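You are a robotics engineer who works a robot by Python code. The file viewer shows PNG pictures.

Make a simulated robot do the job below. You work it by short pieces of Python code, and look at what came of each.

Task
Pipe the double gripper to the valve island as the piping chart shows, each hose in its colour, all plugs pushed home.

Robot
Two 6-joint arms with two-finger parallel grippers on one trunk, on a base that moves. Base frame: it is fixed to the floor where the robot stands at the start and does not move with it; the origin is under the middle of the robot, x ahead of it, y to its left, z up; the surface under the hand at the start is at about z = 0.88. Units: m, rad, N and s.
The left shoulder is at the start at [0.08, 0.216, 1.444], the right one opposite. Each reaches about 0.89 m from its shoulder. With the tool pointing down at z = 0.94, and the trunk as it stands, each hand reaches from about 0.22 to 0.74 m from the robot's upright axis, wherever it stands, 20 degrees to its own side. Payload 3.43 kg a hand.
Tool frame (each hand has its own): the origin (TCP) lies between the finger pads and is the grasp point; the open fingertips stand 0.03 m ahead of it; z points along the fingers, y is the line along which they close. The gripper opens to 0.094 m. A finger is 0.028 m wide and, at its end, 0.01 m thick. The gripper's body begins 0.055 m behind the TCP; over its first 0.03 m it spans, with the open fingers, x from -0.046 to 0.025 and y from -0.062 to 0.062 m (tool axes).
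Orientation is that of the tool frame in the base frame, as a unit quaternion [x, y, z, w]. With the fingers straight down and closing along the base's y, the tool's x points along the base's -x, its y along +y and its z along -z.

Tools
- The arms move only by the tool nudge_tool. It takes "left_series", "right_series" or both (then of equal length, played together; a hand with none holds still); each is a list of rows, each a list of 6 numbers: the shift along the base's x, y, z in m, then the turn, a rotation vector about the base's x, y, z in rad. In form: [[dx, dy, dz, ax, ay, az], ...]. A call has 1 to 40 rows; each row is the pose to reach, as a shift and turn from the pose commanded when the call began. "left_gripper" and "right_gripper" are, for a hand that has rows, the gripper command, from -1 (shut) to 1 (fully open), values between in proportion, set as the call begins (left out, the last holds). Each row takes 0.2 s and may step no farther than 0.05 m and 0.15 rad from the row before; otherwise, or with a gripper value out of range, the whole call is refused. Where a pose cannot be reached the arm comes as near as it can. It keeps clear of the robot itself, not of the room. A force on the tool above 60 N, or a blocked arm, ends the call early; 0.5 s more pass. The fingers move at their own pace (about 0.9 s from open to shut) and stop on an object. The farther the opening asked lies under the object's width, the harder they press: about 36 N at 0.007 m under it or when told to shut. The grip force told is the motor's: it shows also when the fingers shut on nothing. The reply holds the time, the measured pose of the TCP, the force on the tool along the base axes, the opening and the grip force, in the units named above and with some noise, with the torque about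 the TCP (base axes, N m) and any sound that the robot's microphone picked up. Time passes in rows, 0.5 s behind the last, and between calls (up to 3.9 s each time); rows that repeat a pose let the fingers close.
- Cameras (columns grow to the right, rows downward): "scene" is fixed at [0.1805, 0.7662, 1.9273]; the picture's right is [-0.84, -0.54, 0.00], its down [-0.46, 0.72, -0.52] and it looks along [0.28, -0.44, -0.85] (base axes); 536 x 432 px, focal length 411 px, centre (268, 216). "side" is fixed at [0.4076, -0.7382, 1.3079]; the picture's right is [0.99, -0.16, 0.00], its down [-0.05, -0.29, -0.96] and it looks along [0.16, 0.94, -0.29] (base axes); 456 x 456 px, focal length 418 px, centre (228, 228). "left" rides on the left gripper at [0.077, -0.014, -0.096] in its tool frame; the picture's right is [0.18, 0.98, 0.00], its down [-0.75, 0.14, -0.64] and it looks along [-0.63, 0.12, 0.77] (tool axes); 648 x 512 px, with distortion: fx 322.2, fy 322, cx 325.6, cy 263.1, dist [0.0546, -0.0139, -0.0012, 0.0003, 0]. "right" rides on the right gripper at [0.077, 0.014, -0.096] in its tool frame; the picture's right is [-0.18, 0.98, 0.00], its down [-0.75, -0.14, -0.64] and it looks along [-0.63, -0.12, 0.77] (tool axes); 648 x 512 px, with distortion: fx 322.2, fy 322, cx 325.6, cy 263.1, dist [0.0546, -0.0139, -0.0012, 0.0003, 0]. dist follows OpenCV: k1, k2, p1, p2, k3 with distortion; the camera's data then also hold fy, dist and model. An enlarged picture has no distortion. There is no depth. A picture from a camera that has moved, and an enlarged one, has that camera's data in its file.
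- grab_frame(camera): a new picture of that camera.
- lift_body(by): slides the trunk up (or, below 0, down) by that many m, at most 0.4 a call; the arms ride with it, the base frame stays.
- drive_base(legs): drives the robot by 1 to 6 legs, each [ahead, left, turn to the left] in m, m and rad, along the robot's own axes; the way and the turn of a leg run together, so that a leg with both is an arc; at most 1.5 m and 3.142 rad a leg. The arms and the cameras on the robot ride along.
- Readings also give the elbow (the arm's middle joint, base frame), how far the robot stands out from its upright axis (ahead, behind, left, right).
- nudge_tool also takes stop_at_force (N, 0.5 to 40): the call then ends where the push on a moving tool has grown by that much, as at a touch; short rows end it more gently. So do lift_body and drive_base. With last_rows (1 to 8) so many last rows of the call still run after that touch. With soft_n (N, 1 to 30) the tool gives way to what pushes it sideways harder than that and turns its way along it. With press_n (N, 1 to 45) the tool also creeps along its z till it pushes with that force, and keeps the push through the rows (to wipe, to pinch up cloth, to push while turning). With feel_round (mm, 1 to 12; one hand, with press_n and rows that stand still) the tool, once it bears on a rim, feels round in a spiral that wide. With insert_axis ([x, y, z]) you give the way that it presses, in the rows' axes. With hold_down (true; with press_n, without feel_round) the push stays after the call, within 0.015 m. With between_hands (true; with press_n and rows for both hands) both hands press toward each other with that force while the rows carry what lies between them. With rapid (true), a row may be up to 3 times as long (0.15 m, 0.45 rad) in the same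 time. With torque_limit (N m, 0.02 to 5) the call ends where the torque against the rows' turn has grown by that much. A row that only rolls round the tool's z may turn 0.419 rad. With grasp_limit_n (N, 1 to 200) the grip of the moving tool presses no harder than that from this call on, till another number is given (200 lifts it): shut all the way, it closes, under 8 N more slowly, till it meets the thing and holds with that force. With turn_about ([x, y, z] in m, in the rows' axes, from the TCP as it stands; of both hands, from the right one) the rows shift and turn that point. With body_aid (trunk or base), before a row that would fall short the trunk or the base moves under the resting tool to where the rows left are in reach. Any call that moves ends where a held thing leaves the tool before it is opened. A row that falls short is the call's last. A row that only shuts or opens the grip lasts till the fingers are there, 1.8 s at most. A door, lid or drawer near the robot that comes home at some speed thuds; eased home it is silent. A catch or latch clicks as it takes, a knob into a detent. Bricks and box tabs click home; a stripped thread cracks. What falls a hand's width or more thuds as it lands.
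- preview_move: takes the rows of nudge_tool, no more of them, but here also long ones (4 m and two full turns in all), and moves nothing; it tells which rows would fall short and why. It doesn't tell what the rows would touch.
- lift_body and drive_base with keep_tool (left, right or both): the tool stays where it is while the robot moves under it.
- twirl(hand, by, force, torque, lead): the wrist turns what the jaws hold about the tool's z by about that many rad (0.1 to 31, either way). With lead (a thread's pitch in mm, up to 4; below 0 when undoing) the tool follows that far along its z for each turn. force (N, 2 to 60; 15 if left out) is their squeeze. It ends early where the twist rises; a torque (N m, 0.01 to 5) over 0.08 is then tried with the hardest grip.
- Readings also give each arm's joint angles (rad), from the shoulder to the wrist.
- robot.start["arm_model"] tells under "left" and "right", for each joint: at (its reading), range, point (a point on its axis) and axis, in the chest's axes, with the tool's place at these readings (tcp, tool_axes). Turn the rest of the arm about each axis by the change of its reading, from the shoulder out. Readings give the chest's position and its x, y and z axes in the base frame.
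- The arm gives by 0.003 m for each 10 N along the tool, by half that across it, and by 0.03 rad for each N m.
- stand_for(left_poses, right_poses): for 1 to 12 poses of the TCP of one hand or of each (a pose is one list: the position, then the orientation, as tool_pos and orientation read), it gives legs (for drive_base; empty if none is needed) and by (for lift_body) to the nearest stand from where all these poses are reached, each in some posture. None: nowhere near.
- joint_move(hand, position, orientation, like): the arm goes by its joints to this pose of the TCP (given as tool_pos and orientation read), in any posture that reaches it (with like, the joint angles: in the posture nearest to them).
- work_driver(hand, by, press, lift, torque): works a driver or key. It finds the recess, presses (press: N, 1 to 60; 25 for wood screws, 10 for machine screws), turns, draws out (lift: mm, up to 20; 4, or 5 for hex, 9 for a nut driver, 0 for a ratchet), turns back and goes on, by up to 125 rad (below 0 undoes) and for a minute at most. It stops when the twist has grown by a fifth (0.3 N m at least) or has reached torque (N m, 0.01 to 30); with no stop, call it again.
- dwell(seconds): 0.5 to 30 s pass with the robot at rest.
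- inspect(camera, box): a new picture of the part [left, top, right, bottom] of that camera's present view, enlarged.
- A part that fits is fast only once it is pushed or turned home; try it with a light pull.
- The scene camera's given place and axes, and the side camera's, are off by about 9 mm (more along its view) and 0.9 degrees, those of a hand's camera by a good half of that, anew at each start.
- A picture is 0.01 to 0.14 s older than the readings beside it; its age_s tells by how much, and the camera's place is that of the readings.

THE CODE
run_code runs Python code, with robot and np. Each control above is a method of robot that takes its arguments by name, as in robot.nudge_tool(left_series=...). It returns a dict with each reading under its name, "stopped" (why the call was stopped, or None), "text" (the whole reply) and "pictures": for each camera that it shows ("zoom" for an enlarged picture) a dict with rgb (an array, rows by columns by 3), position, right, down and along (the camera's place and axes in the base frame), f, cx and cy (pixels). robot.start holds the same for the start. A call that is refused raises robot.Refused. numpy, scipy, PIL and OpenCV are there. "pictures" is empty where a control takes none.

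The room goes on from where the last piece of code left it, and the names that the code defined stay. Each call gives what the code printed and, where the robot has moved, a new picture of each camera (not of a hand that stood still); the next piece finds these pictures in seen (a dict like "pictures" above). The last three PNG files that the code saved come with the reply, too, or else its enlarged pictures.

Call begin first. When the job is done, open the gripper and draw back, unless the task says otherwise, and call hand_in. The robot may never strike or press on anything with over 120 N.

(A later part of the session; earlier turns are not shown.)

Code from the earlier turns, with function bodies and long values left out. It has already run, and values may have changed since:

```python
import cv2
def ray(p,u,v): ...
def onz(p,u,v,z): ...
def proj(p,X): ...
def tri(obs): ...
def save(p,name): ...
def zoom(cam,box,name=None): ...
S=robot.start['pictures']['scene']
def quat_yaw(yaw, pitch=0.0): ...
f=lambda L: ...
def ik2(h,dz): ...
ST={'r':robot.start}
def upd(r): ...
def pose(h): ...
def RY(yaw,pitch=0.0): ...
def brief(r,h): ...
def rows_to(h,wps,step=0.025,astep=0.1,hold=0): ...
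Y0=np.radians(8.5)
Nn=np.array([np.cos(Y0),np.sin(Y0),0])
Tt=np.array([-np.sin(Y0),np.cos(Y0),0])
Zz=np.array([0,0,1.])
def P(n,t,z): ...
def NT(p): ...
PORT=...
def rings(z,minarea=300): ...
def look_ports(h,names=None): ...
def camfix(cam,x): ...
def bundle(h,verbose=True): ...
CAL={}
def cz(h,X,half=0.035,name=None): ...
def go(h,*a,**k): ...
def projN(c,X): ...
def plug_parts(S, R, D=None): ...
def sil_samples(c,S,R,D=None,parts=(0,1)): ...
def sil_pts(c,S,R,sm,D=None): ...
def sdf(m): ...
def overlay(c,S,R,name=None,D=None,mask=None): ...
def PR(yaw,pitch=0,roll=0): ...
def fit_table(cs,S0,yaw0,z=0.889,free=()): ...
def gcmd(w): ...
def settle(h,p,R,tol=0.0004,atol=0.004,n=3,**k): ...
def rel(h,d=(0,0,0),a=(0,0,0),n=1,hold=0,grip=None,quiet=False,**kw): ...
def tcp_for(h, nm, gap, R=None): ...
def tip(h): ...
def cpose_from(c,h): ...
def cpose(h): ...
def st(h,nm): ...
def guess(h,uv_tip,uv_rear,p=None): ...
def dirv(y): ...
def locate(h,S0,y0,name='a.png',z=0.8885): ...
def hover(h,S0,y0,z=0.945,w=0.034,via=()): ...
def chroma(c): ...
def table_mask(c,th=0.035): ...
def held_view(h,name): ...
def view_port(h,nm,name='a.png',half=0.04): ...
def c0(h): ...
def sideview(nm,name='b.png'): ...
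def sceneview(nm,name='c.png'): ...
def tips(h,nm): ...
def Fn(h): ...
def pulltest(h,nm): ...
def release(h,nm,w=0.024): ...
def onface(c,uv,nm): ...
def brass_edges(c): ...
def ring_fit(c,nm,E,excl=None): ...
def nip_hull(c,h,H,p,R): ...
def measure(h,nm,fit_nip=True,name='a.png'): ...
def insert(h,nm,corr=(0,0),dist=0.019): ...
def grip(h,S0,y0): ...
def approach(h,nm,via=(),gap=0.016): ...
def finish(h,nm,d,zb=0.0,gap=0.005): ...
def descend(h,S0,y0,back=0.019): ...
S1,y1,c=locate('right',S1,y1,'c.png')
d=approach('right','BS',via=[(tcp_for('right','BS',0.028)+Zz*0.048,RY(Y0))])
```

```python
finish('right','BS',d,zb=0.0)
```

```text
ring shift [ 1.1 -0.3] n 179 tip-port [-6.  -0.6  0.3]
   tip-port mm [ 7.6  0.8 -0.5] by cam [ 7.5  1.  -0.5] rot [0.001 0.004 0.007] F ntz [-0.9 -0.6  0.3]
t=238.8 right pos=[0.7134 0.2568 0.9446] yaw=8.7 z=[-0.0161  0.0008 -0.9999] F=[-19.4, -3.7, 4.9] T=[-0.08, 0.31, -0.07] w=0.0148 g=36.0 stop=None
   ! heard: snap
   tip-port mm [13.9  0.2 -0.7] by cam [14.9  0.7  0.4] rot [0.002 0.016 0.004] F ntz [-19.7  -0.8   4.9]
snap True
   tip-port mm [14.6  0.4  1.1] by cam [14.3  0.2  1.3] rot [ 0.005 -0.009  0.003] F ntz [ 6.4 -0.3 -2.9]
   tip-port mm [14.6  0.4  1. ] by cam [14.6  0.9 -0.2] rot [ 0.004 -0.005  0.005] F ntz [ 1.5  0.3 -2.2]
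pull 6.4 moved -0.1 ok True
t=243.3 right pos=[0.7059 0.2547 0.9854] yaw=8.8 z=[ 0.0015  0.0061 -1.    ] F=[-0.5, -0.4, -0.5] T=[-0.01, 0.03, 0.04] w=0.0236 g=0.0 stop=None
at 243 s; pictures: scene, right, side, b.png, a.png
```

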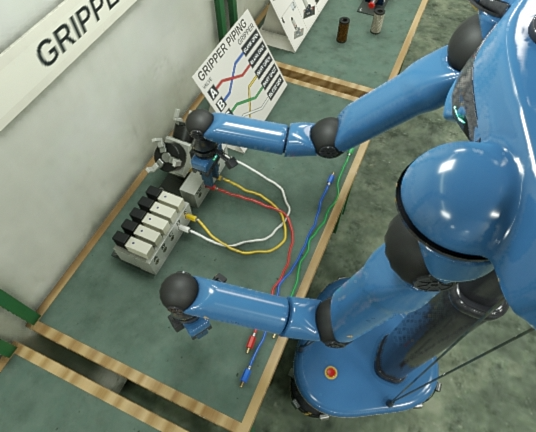

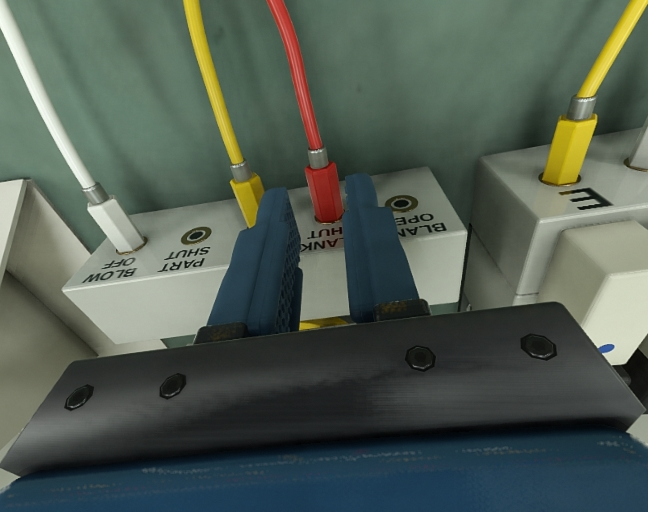

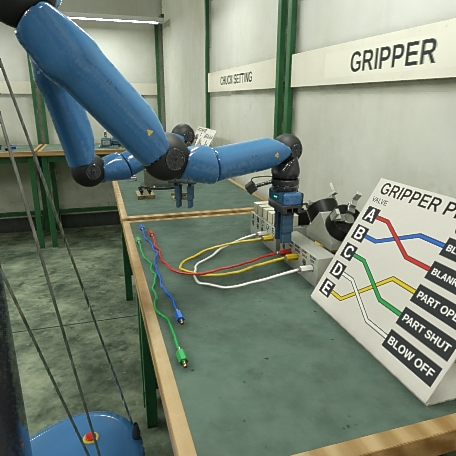

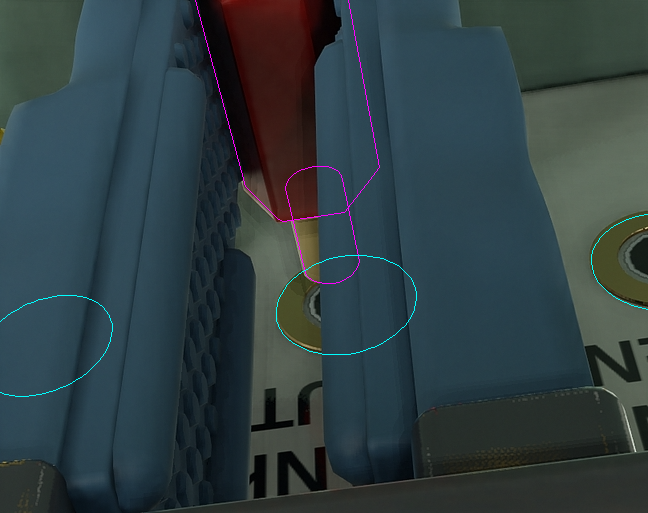

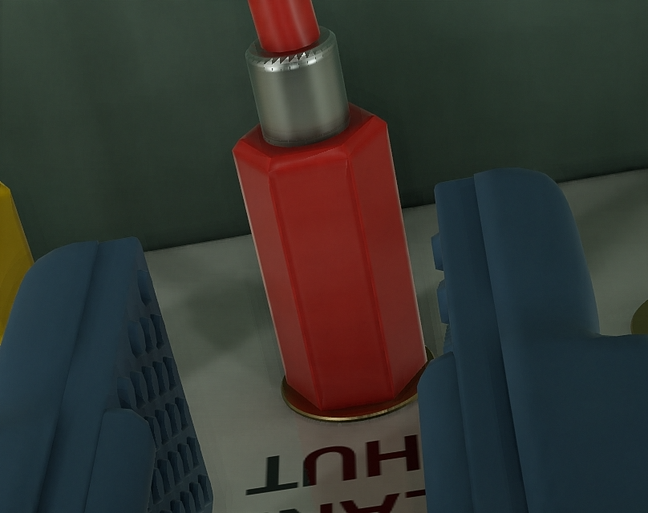

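```python
r=go('right',P(0.45,-0.03,0.965),RY(Y0-1.4),via=[(P(0.68,0.11,0.995),RY(Y0)),(P(0.56,0.0,0.98),RY(Y0-0.8))],grip=gcmd(0.030))
S1,y1=guess(None,(247,354),(253,337),p=S); print(S1,np.degrees(y1))
hover('left',S1+[0.005,0.015,0],Y0+1.5,z=0.955,w=0.028)
```

```text
t=247.2 right pos=[0.4504 0.0387 0.9659] yaw=-71.9 z=[-0.0056 -0.0009 -1.    ] F=[0.6, 0.1, 0.0] T=[-0.01, 0.0, 0.02] w=0.0297 g=0.0 stop=None
[0.3558 0.5788 0.8885] 103.90631253015556
t=249.4 left pos=[0.3621 0.5751 0.9554] yaw=94.7 z=[ 0.0042  0.0016 -1.    ] F=[-1.3, 0.3, -0.1] T=[-0.01, 0.01, 0.03] w=0.0277 g=0.0 stop=None
at 249 s; pictures: scene, right, left, side
```

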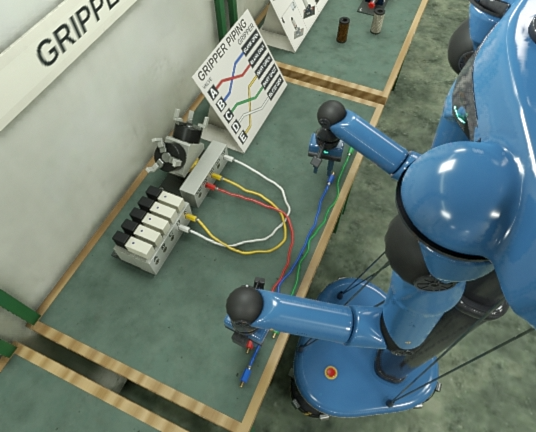

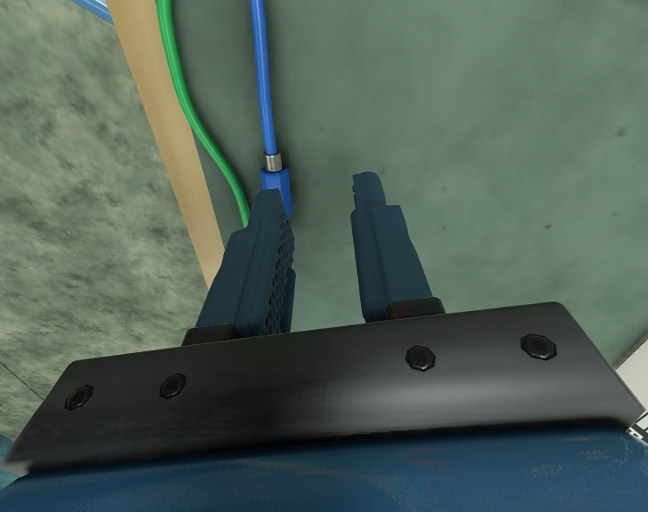

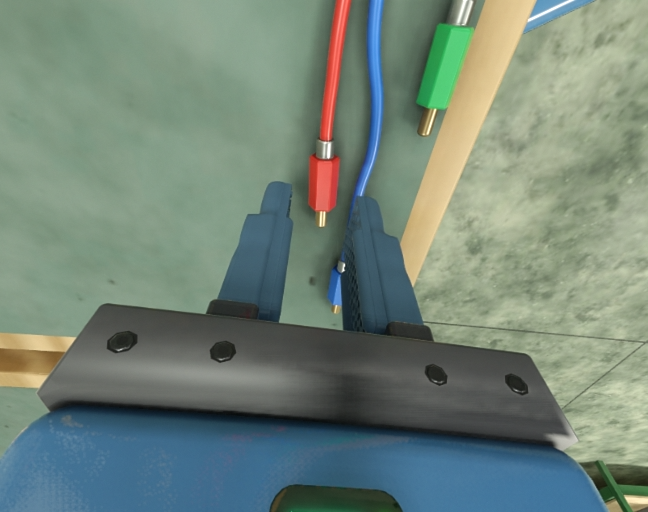

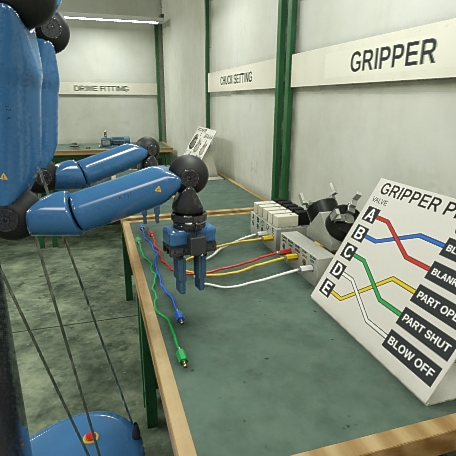

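```python
S1,y1=guess('left',(321,226),(324,155))
S1,y1,c=locate('left',S1,y1,'a.png')
p=camfix(c0('left'),CAL['left'])
dd=dirv(y1); ll=np.array([-dd[1],dd[0],0])
for uv in [(376,110),(374,135),(370,155),(365,175),(359,193)]:
    X=onz(p,*uv,0.8855)-S1; print(round(X@dd*1000,1),round(X@ll*1000,1))
```

```text
plug [0.3593 0.5926 0.8885] [0.443  0.533  0.8885] yaw 103.3 roll -0.0 err 2.0 moved mm [ 0.2 -0.2  0. ]
-53.7 25.3
-41.7 26.0
-31.2 25.3
-19.6 24.0
-8.3 21.8
at 249 s; pictures: a.png
```

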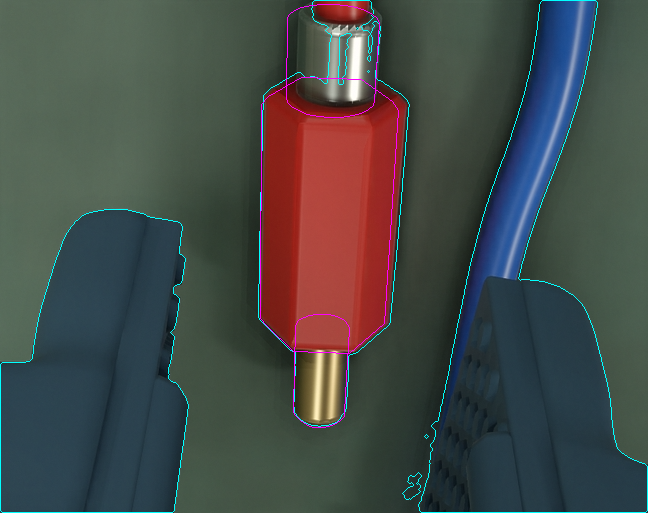

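```python
hover('left',S1-ll*0.0027,y1,z=0.935,w=0.024)
descend('left',S1-ll*0.0027,y1)
cz('left',S1-0.012*dd,half=0.04,name='a.png');
```

```text
t=250.4 left pos=[0.3682 0.5732 0.9349] yaw=103.1 z=[-0.0065 -0.005  -1.    ] F=[-0.1, -0.2, -0.2] T=[-0.02, 0.02, 0.0] w=0.0238 g=0.1 stop=None
t=253.7 left pos=[0.3641 0.5755 0.9091] yaw=103.1 z=[ 0.0028  0.0003 -1.    ] F=[0.4, -0.3, 1.0] T=[0.04, 0.01, -0.03] w=0.0237 g=0.1 stop=stopped in row 10 (left hand): the force on the tool changed by as much as was asked; the commanded pose now lies on the row's line, as far along as the tool got
t=254.2 left pos=[0.3641 0.5756 0.9105] yaw=103.1 z=[ 0.0028  0.0003 -1.    ] F=[-0.2, -0.3, -0.3] T=[0.01, -0.01, 0.01] w=0.0238 g=0.0 stop=None
at 254 s; pictures: scene, left, side, a.png
```

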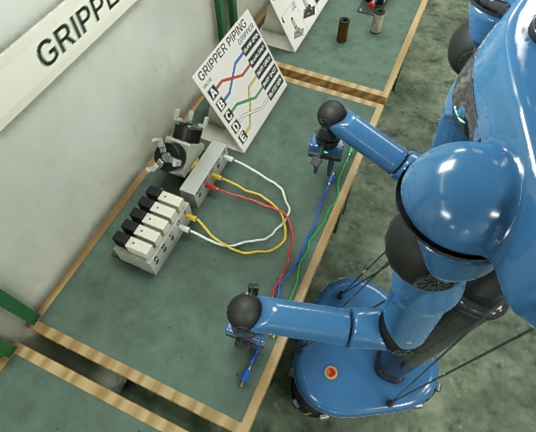

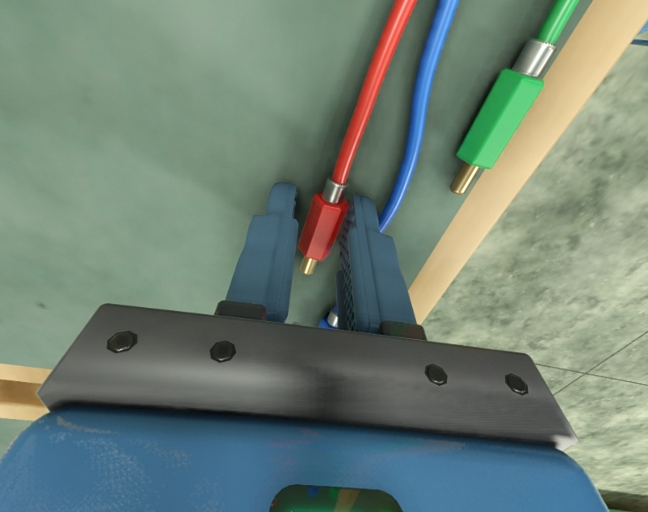

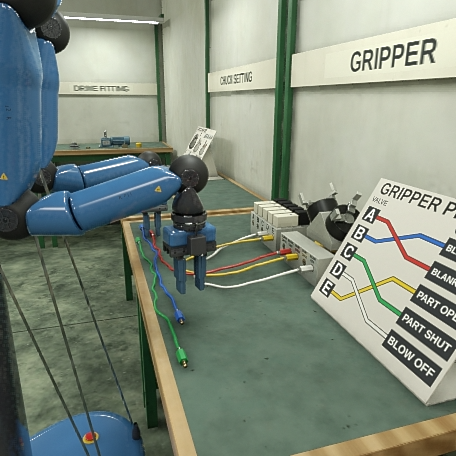

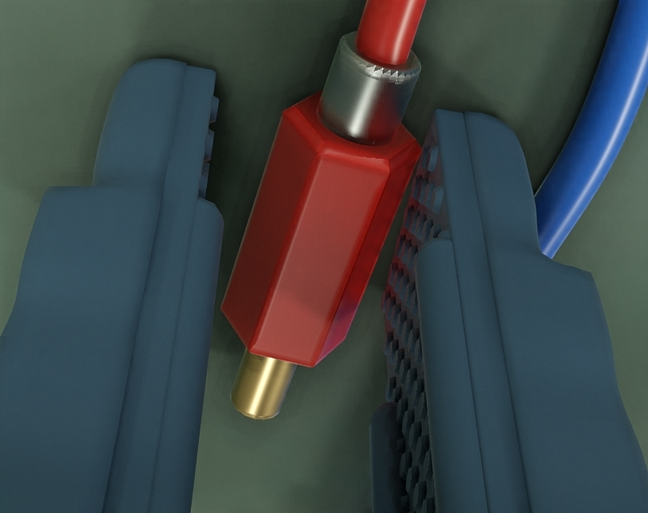

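```python
grip('left',S1-ll*0.003,y1-0.1)
```

```text
plug [0.3629 0.5943 0.8885] [0.4467 0.5341 0.8885] yaw 97.6 roll 0.16 err 1.74 moved mm [0.6 0.9 0. ]
in tool [-0.0196 -0.0011  0.023 ] -> [-0.0192 -0.0012  0.0225] yaw diff 0.1
t=255.8 left pos=[0.3642 0.5756 0.9102] yaw=103.1 z=[ 0.0028  0.0003 -1.    ] F=[-0.8, -0.1, -0.1] T=[-0.02, 0.01, -0.01] w=0.0143 g=36.2 stop=None
t=257.1 left pos=[0.3645 0.5746 0.9467] yaw=103.1 z=[ 0.0028  0.0003 -1.    ] F=[0.6, -0.2, 0.0] T=[-0.03, 0.03, 0.03] w=0.0143 g=35.7 stop=None
at 257 s; pictures: scene, left, side, a.png, b.png
```

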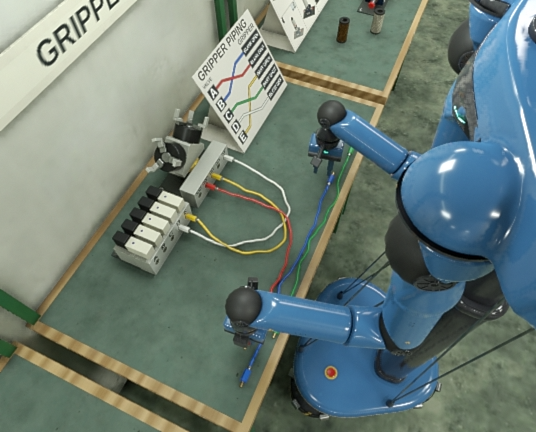

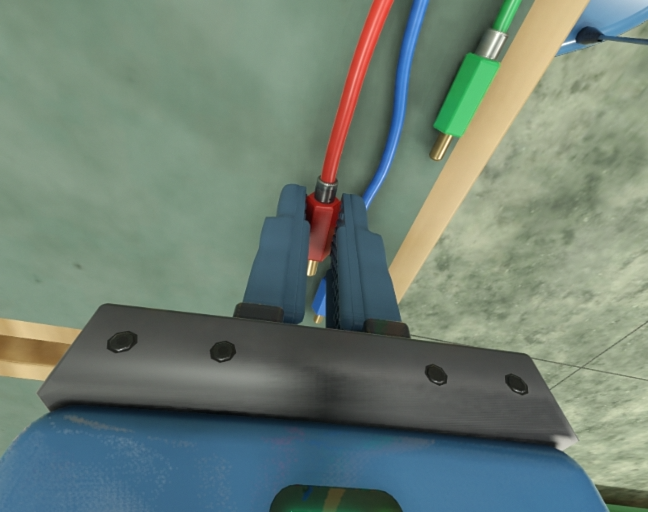

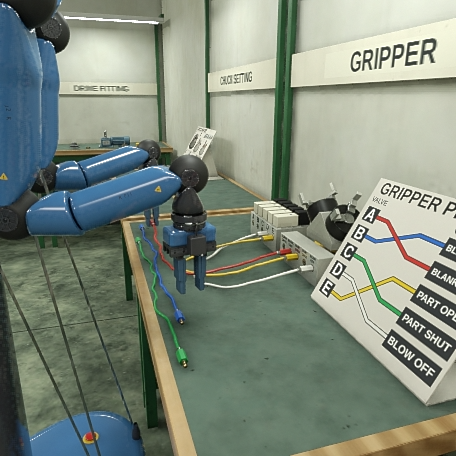

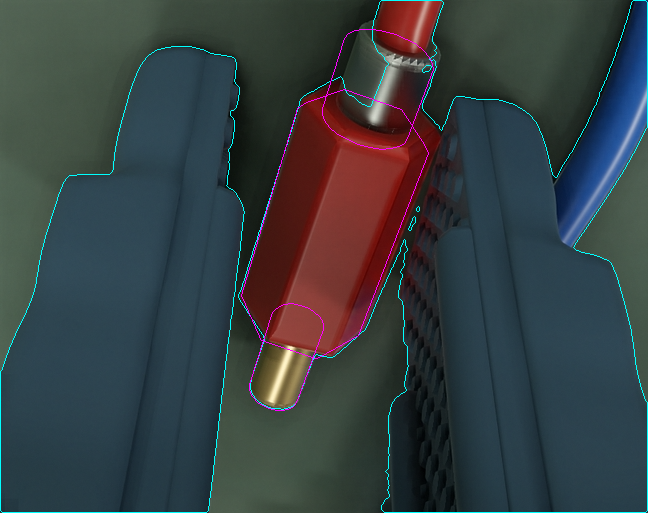

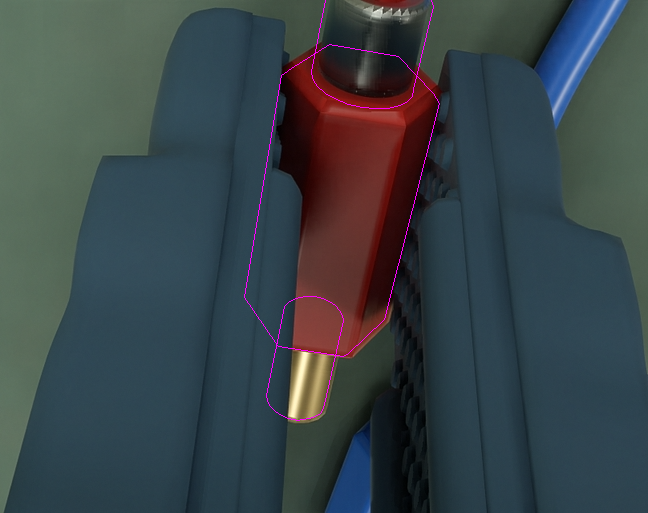

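```python
go('left',P(0.62,0.48,0.975),RY(Y0+0.6),via=[(P(0.52,0.52,0.965),RY(Y0+1.2))],step=0.012,astep=0.06)
d=approach('left','A',via=[(tcp_for('left','A',0.035)+Zz*0.02,RY(Y0))])
```

```text
t=261.4 left pos=[0.5434 0.568  0.9751] yaw=43.1 z=[ 0.0026 -0.0011 -1.    ] F=[0.0, 0.0, -0.5] T=[0.04, -0.04, -0.02] w=0.0143 g=35.8 stop=None
t=264.3 left pos=[0.6321 0.5279 0.9434] yaw=8.5 z=[ 0.0038  0.0023 -1.    ] F=[-0.1, 0.5, -0.1] T=[-0.02, 0.01, 0.02] w=0.0143 g=36.6 stop=None
t=265.4 left pos=[0.6426 0.5314 0.9472] yaw=8.6 z=[ 0.0058  0.0024 -1.    ] F=[-1.0, 1.0, -0.6] T=[0.02, 0.0, -0.03] w=0.0143 g=36.2 stop=None
   tip-port mm [-15.6   0.5   1.9] by cam [-15.8  -0.2   2. ] rot [ 0.002 -0.004  0.   ] F ntz [-0.8  1.1 -0.6]
   nipple shift [-0.3  0.2] n 77 err 0.23 HELD [-0.0195 -0.0008  0.0225]
   ring shift [-1.8  1.9] n 109 tip-port [-15.4   1.9   0.1]
at 265 s; pictures: scene, left, side, a.png, b.png
```

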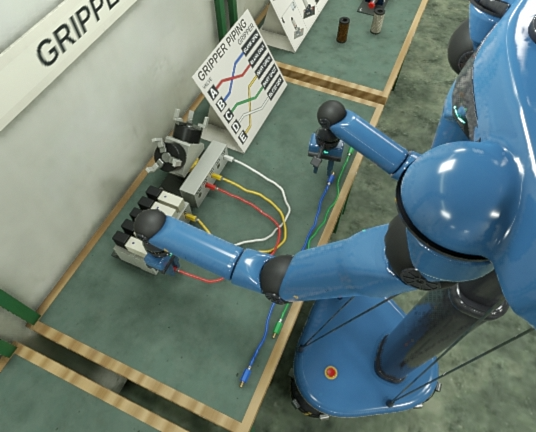

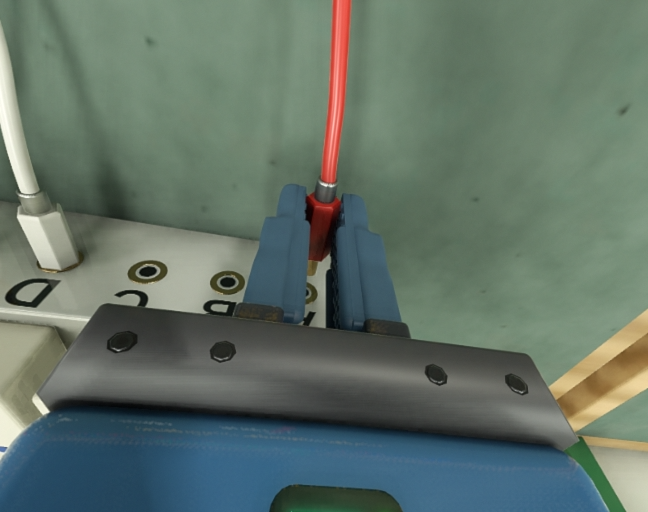

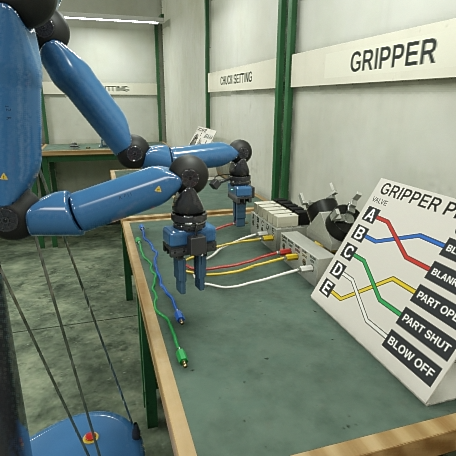

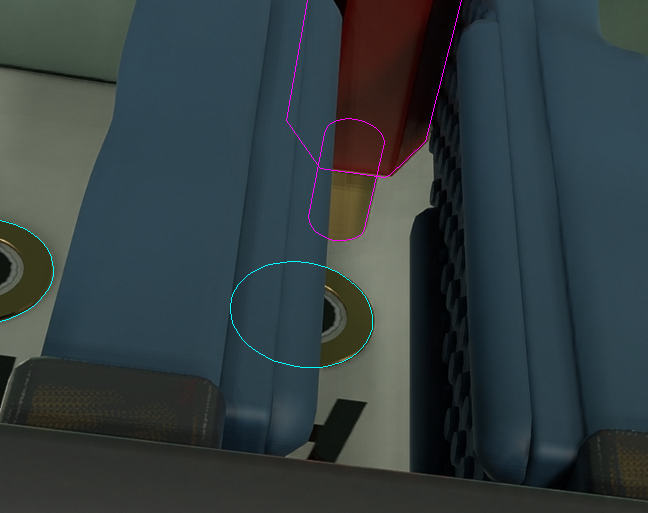

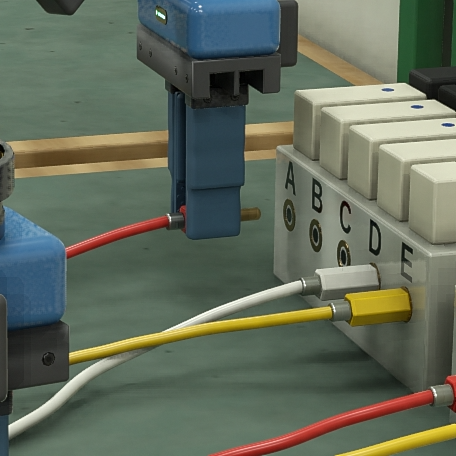

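```python
finish('left','A',d,zb=-0.001)
```

```text
ring shift [-1.   0.1] n 147 tip-port [-6.1 -0.4  1.3]
   ring shift [-1.3  2.8] n 144 tip-port [-2.9  1.3 -3.9]
   ring shift [-1.4  1.8] n 101 tip-port [-5.8 -1.   0.7]
not aligned
at 268 s; pictures: scene, left, side, b.png
```

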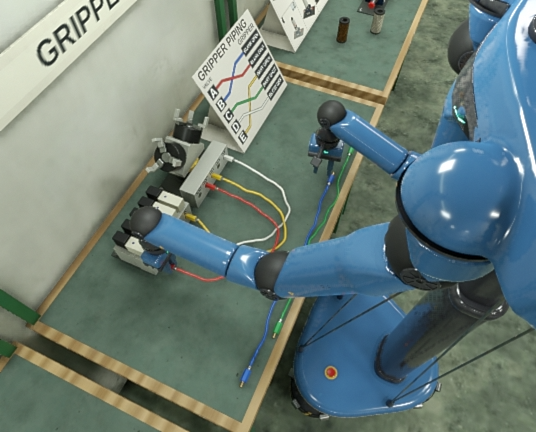

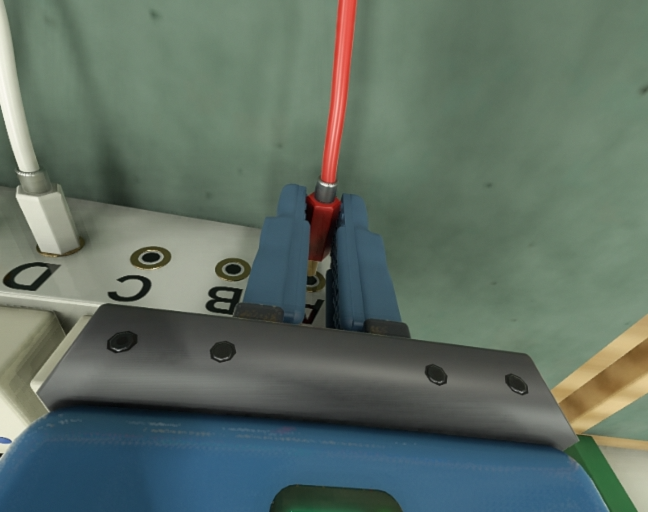

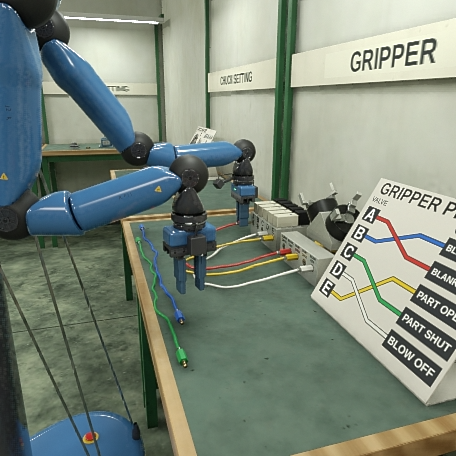

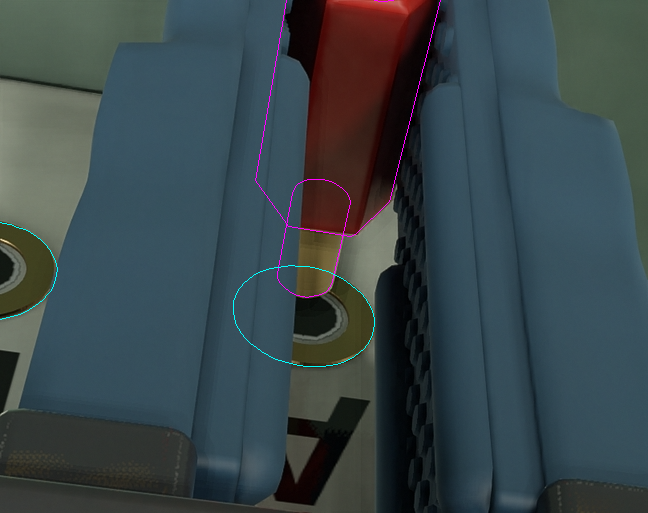

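```python
def sidezoom(nm,name='b.png'):
    c=sideview(nm,name); a=proj(c,PORT[nm]); 
    print('px per mm: n',(proj(c,PORT[nm]+Nn*.001)-a).round(2),'t',(proj(c,PORT[nm]+Tt*.001)-a).round(2),'z',(proj(c,PORT[nm]+Zz*.001)-a).round(2))
    big=cv2.resize(c['rgb'][180:260,230:330],None,fx=7,fy=7,interpolation=cv2.INTER_CUBIC); save(big,name); return c
sidezoom('A'); st('left','A')
```

```text
px per mm: n [ 1.73 -0.16] t [-0.65 -0.5 ] z [ 0.03 -1.77]
   tip-port mm [-6.6 -2.3  2.5] by cam [-5.8 -2.4  2.5] rot [-0.003  0.003  0.   ] F ntz [-0.5  0.3 -0.6]
at 268 s; pictures: b.png
```

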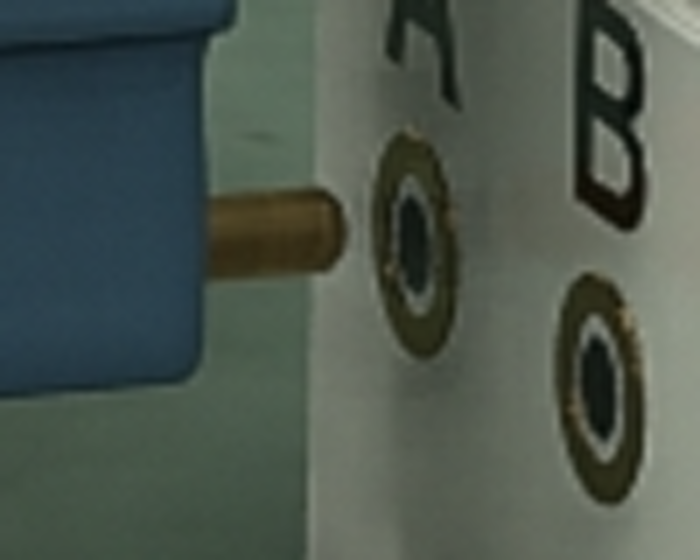

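```python
rel('left',Nn*0.002+Tt*0.0007-Zz*0.002,n=2,hold=1,quiet=True)
d=measure('left','A',fit_nip=False,name='c.png'); sidezoom('A')
ok=insert('left','A',corr=(-d[1]*0.5,0),dist=0.0195); print('snap',ok)
if ok and pulltest('left','A'): release('left','A')
```

```text
ring shift [-1.   0.7] n 161 tip-port [-5.1 -0.5 -1.4]
px per mm: n [ 1.73 -0.16] t [-0.65 -0.5 ] z [ 0.03 -1.77]
   tip-port mm [ 9.2 -0.6  0.3] by cam [10.6 -1.5 -0.2] rot [-0.003  0.009  0.002] F ntz [-3.   0.1  0.6]
t=274.6 left pos=[0.673  0.5349 0.9449] yaw=8.6 z=[-0.0201  0.0005 -0.9998] F=[-20.6, -2.3, 3.6] T=[-0.03, 0.25, -0.05] w=0.0143 g=35.8 stop=None
   ! heard: snap
   tip-port mm [14.8 -0.3 -1.3] by cam [15.5 -0.6 -0.6] rot [-0.     0.019  0.002] F ntz [-20.7   0.8   3.6]
snap True
   tip-port mm [14.7 -0.4  0.5] by cam [14.7 -0.7  0.2] rot [ 0.001 -0.005  0.001] F ntz [ 5.1  0.3 -0.7]
   tip-port mm [14.6 -0.3  0.5] by cam [15.4 -0.8  0.5] rot [0.002 0.    0.002] F ntz [ 4.2  0.7 -1.2]
pull 5.1 moved 0.4 ok True
t=280.1 left pos=[0.6662 0.5323 0.985 ] yaw=8.7 z=[-0.0002  0.002  -1.    ] F=[1.0, -0.6, 0.3] T=[0.01, -0.01, -0.03] w=0.0234 g=0.1 stop=None
at 280 s; pictures: scene, left, side, c.png, b.png, a.png
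```

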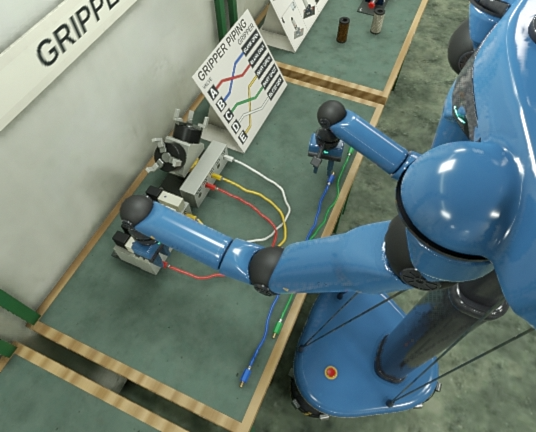

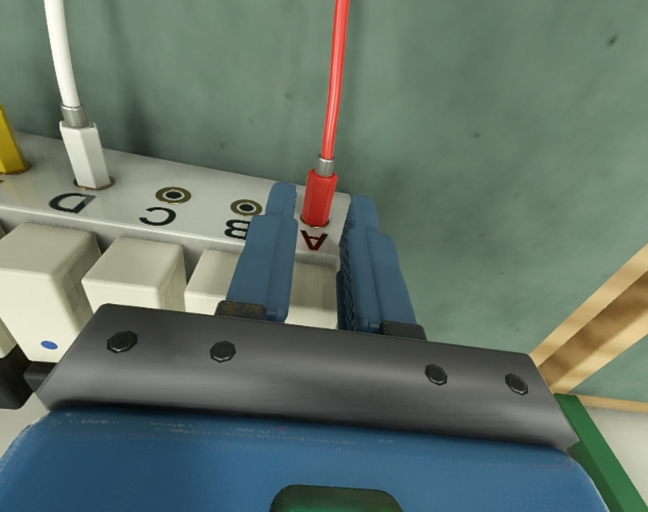

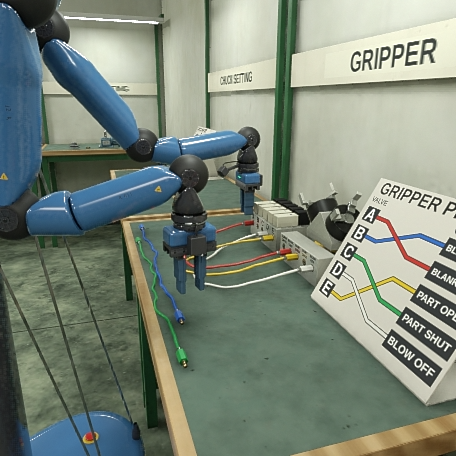

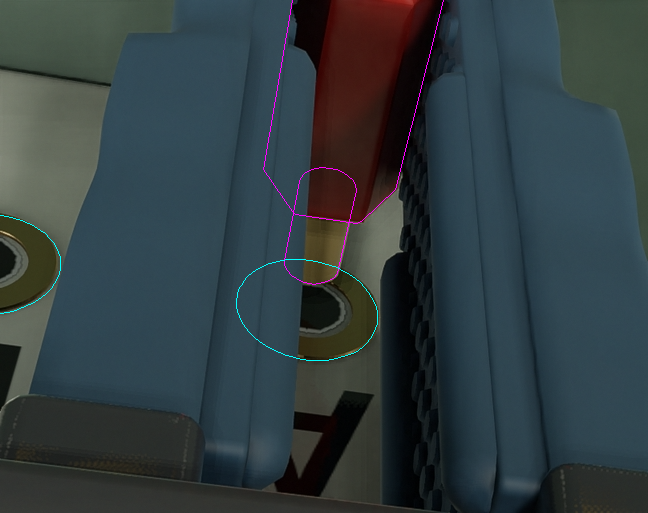

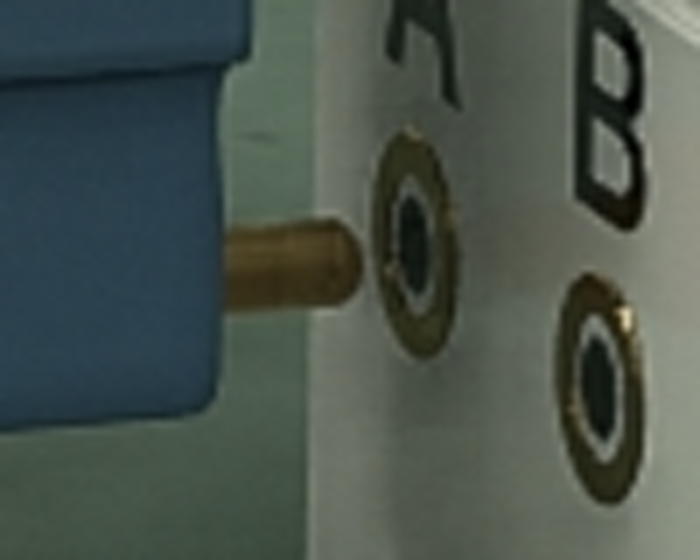

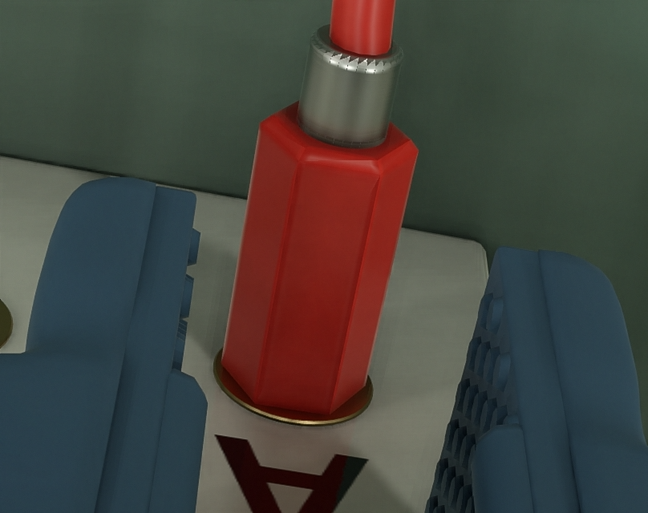

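```python
PORT['B']=P(0.7627,0.3886,0.9235); PORT['C']=P(0.7627,0.3485,0.9235)
r=go('left',P(0.54,0.60,0.99),RY(Y0+1.1),via=[(P(0.69,0.45,0.995),RY(Y0))],grip=gcmd(0.030))
hover('right',P(0.426,-0.066,0.8885),Y0-1.5,z=0.95,w=0.03)
```

```text
t=283.4 left pos=[0.4451 0.6733 0.9912] yaw=71.1 z=[ 0.0046 -0.0065 -1.    ] F=[0.0, -0.2, -0.1] T=[0.01, -0.04, 0.03] w=0.0298 g=0.2 stop=None
t=284.4 right pos=[0.4275 0.0155 0.9488] yaw=-77.5 z=[ 0.0003 -0.0028 -1.    ] F=[-0.4, 0.3, -0.2] T=[0.02, 0.01, 0.04] w=0.0297 g=0.0 stop=None
at 284 s; pictures: scene, right, left, side
```

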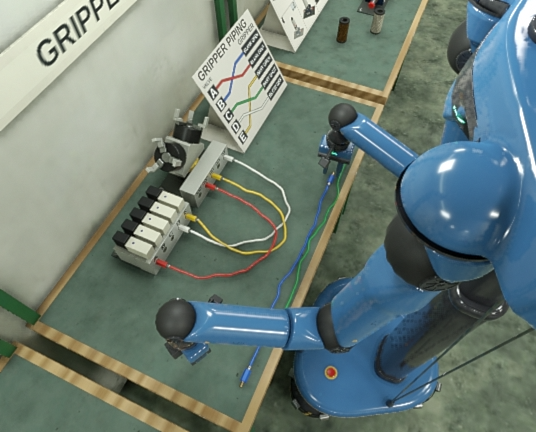

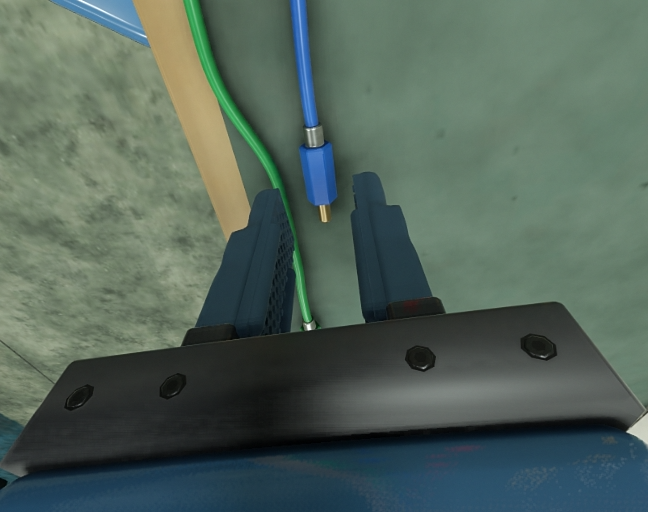

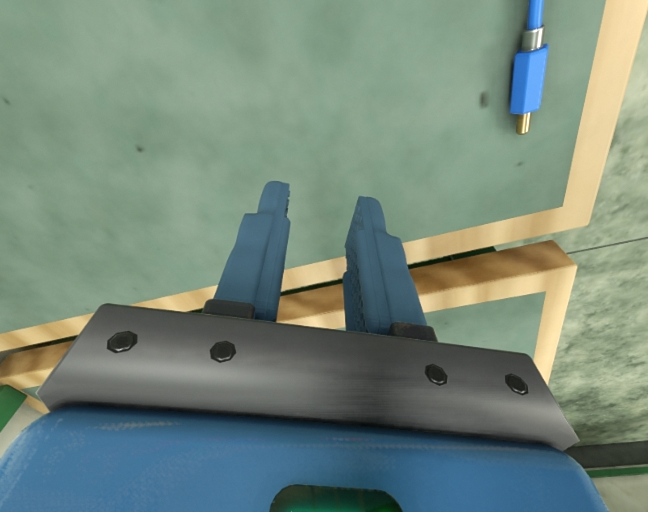

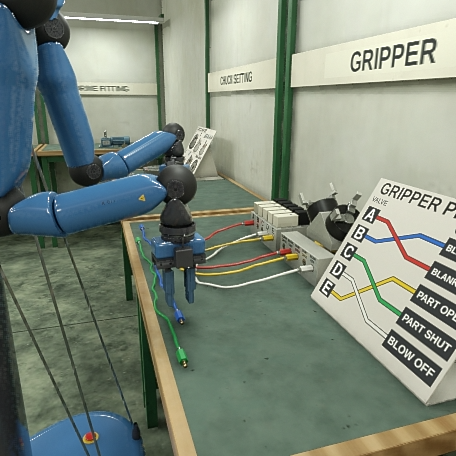

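```python
S1,y1=guess('right',(325,221),(315,143))
S1,y1,c=locate('right',S1,y1,'a.png')
p=camfix(c0('right'),CAL['right'])
dd=dirv(y1); ll=np.array([-dd[1],dd[0],0])
for uv in [(238,120),(255,142),(268,162),(277,182),(286,205)]:
    X=onz(p,*uv,0.8855)-S1; print(round(X@dd*1000,1),round(X@ll*1000,1))
```

```text
plug [0.4282 0.0022 0.8885] [ 0.4239 -0.0611  0.8885] yaw -80.6 roll -0.09 err 1.46 moved mm [0.1 0.1 0. ]
-43.8 -33.7
-33.1 -28.6
-22.6 -24.8
-11.4 -22.8
2.7 -21.0
at 284 s; pictures: a.png
```

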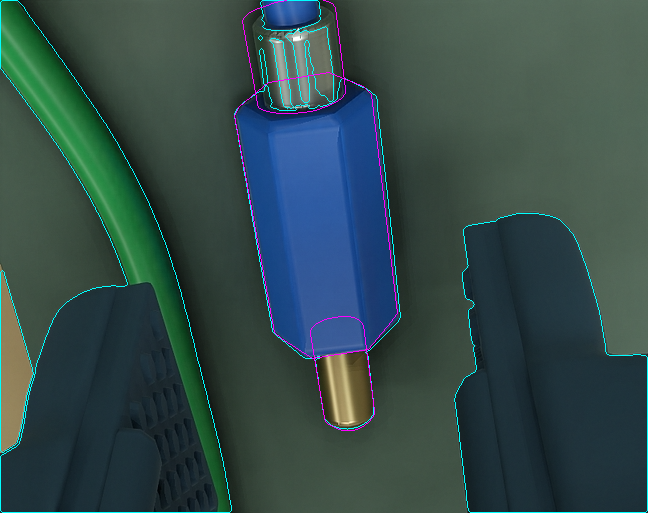

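```python
hover('right',S1+ll*0.002,y1,z=0.935,w=0.024)
descend('right',S1+ll*0.002,y1)
cz('right',S1-0.012*dd,half=0.04,name='a.png');
```

```text
t=285.5 right pos=[0.4262 0.0198 0.935 ] yaw=-80.6 z=[-0.003   0.0026 -1.    ] F=[-0.2, 0.7, -0.7] T=[-0.02, -0.01, -0.02] w=0.0237 g=0.1 stop=None
t=288.3 right pos=[0.4269 0.0224 0.9139] yaw=-80.6 z=[-0.003   0.0026 -1.    ] F=[0.2, 0.6, 0.9] T=[-0.04, -0.02, -0.04] w=0.0236 g=0.0 stop=stopped in row 7 (right hand): the force on the tool changed by as much as was asked; the commanded pose now lies on the row's line, as far along as the tool got
t=288.8 right pos=[0.4279 0.0226 0.9139] yaw=-80.6 z=[-0.003   0.0026 -1.    ] F=[-0.1, -0.5, -0.6] T=[-0.01, 0.01, -0.02] w=0.0237 g=0.0 stop=None
at 289 s; pictures: scene, right, side, a.png
```

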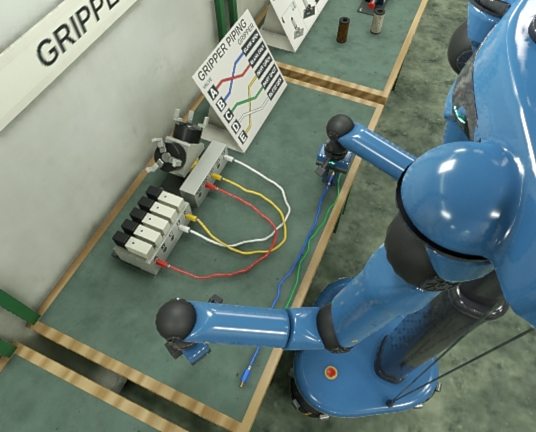

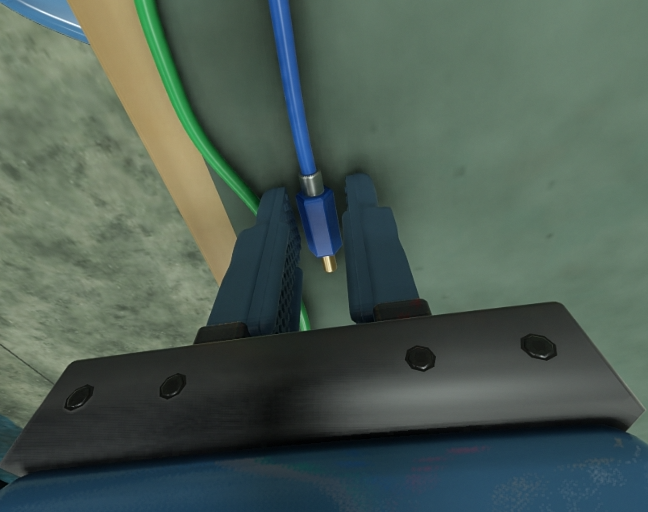

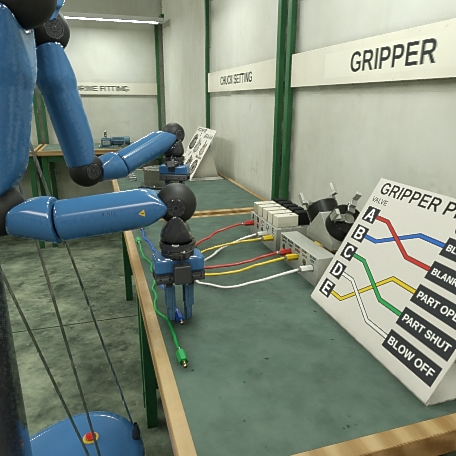

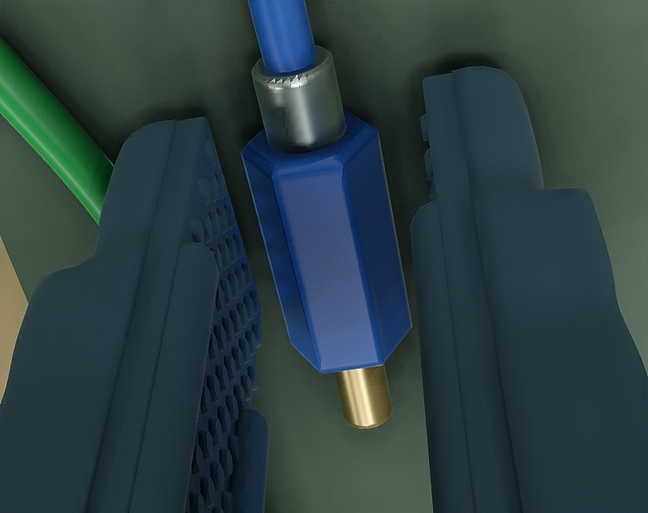

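```python
rel('right',ll*0.005+Zz*0.001,n=3,hold=1)
rel('right',(0,0,-0.009),n=9,stop_at_force=4)
rel('right',(0,0,0.0007),hold=1)
cz('right',S1-0.012*dd,half=0.04,name='a.png');
```

```text
t=289.9 right pos=[0.4327 0.0228 0.9162] yaw=-80.6 z=[-0.003   0.0026 -1.    ] F=[-0.4, 1.1, 0.5] T=[-0.03, 0.04, -0.01] w=0.0237 g=0.1 stop=None
t=292.2 right pos=[0.4319 0.0245 0.9102] yaw=-80.6 z=[-0.003   0.0026 -1.    ] F=[-0.7, -0.6, 1.1] T=[0.02, -0.04, -0.03] w=0.0237 g=0.0 stop=stopped in row 9 (right hand): the force on the tool changed by as much as was asked; the commanded pose now lies on the row's line, as far along as the tool got
t=292.6 right pos=[0.4317 0.0247 0.9101] yaw=-80.6 z=[-0.003   0.0026 -1.    ] F=[0.3, 0.0, -0.1] T=[0.02, -0.01, 0.02] w=0.0237 g=0.1 stop=None
at 293 s; pictures: scene, right, side, a.png
```

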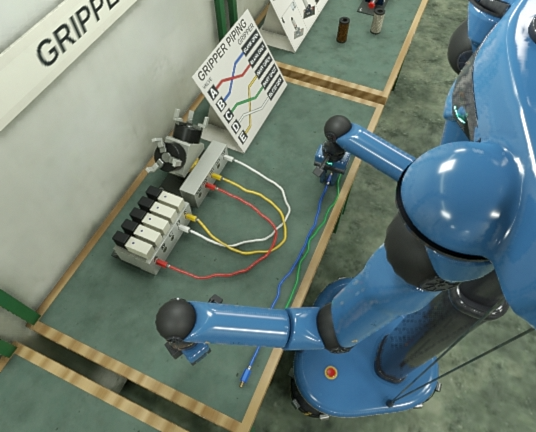

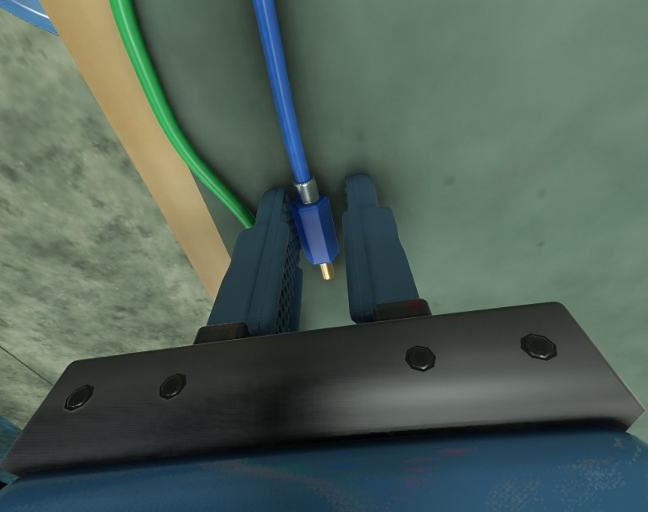

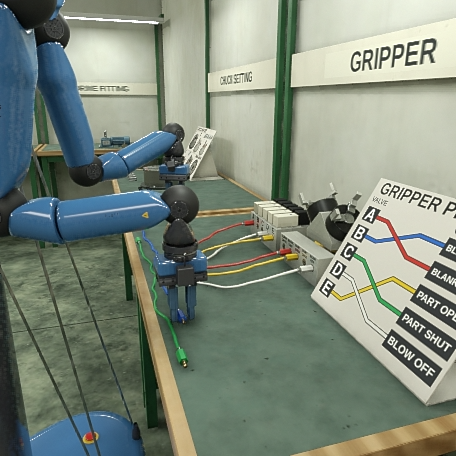

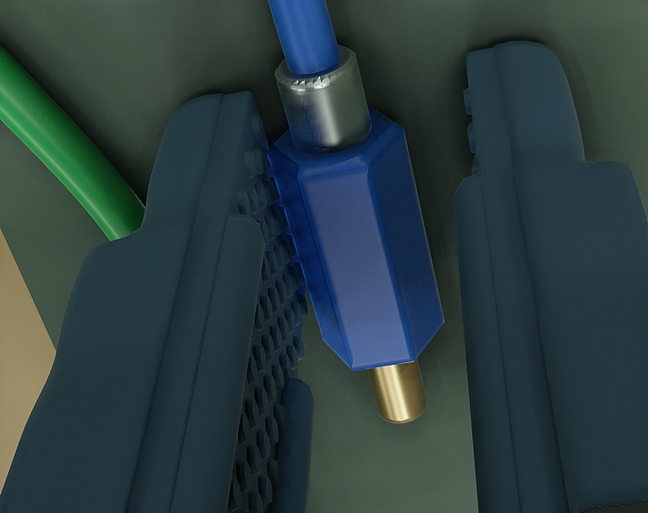

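```python
grip('right',S1+ll*0.003,y1+0.04)
if 0.012<ST['r']['right_width']<0.017:
    r=go('right',P(0.62,0.06,0.998),RY(Y0-0.5),via=[(P(0.50,-0.03,0.975),RY(Y0-1.15))],step=0.012,astep=0.06)
    held_view('right','c.png')
```

```text
plug [0.435  0.0017 0.8885] [ 0.4305 -0.0626  0.8885] yaw -89.1 roll 0.07 err 7.66 moved mm [ 3.8 -1.   0. ]
in tool [-0.0215 -0.001   0.0228] -> [-0.0213 -0.001   0.0225] yaw diff -10.8
t=294.2 right pos=[0.4318 0.0247 0.9099] yaw=-80.6 z=[-0.003   0.0026 -1.    ] F=[0.0, -0.3, 0.8] T=[0.02, 0.04, -0.04] w=0.0149 g=35.8 stop=None
t=295.5 right pos=[0.4318 0.0223 0.946 ] yaw=-80.6 z=[-0.003   0.0026 -1.    ] F=[0.9, -0.4, -0.2] T=[0.02, -0.01, -0.01] w=0.0149 g=36.0 stop=None
t=299.9 right pos=[0.6065 0.1527 1.0001] yaw=-20.3 z=[ 0.0089  0.0045 -0.9999] F=[0.4, 0.3, -0.9] T=[0.0, -0.03, 0.03] w=0.0149 g=36.1 stop=None
at 300 s; pictures: scene, right, side, a.png, b.png, c.png
```

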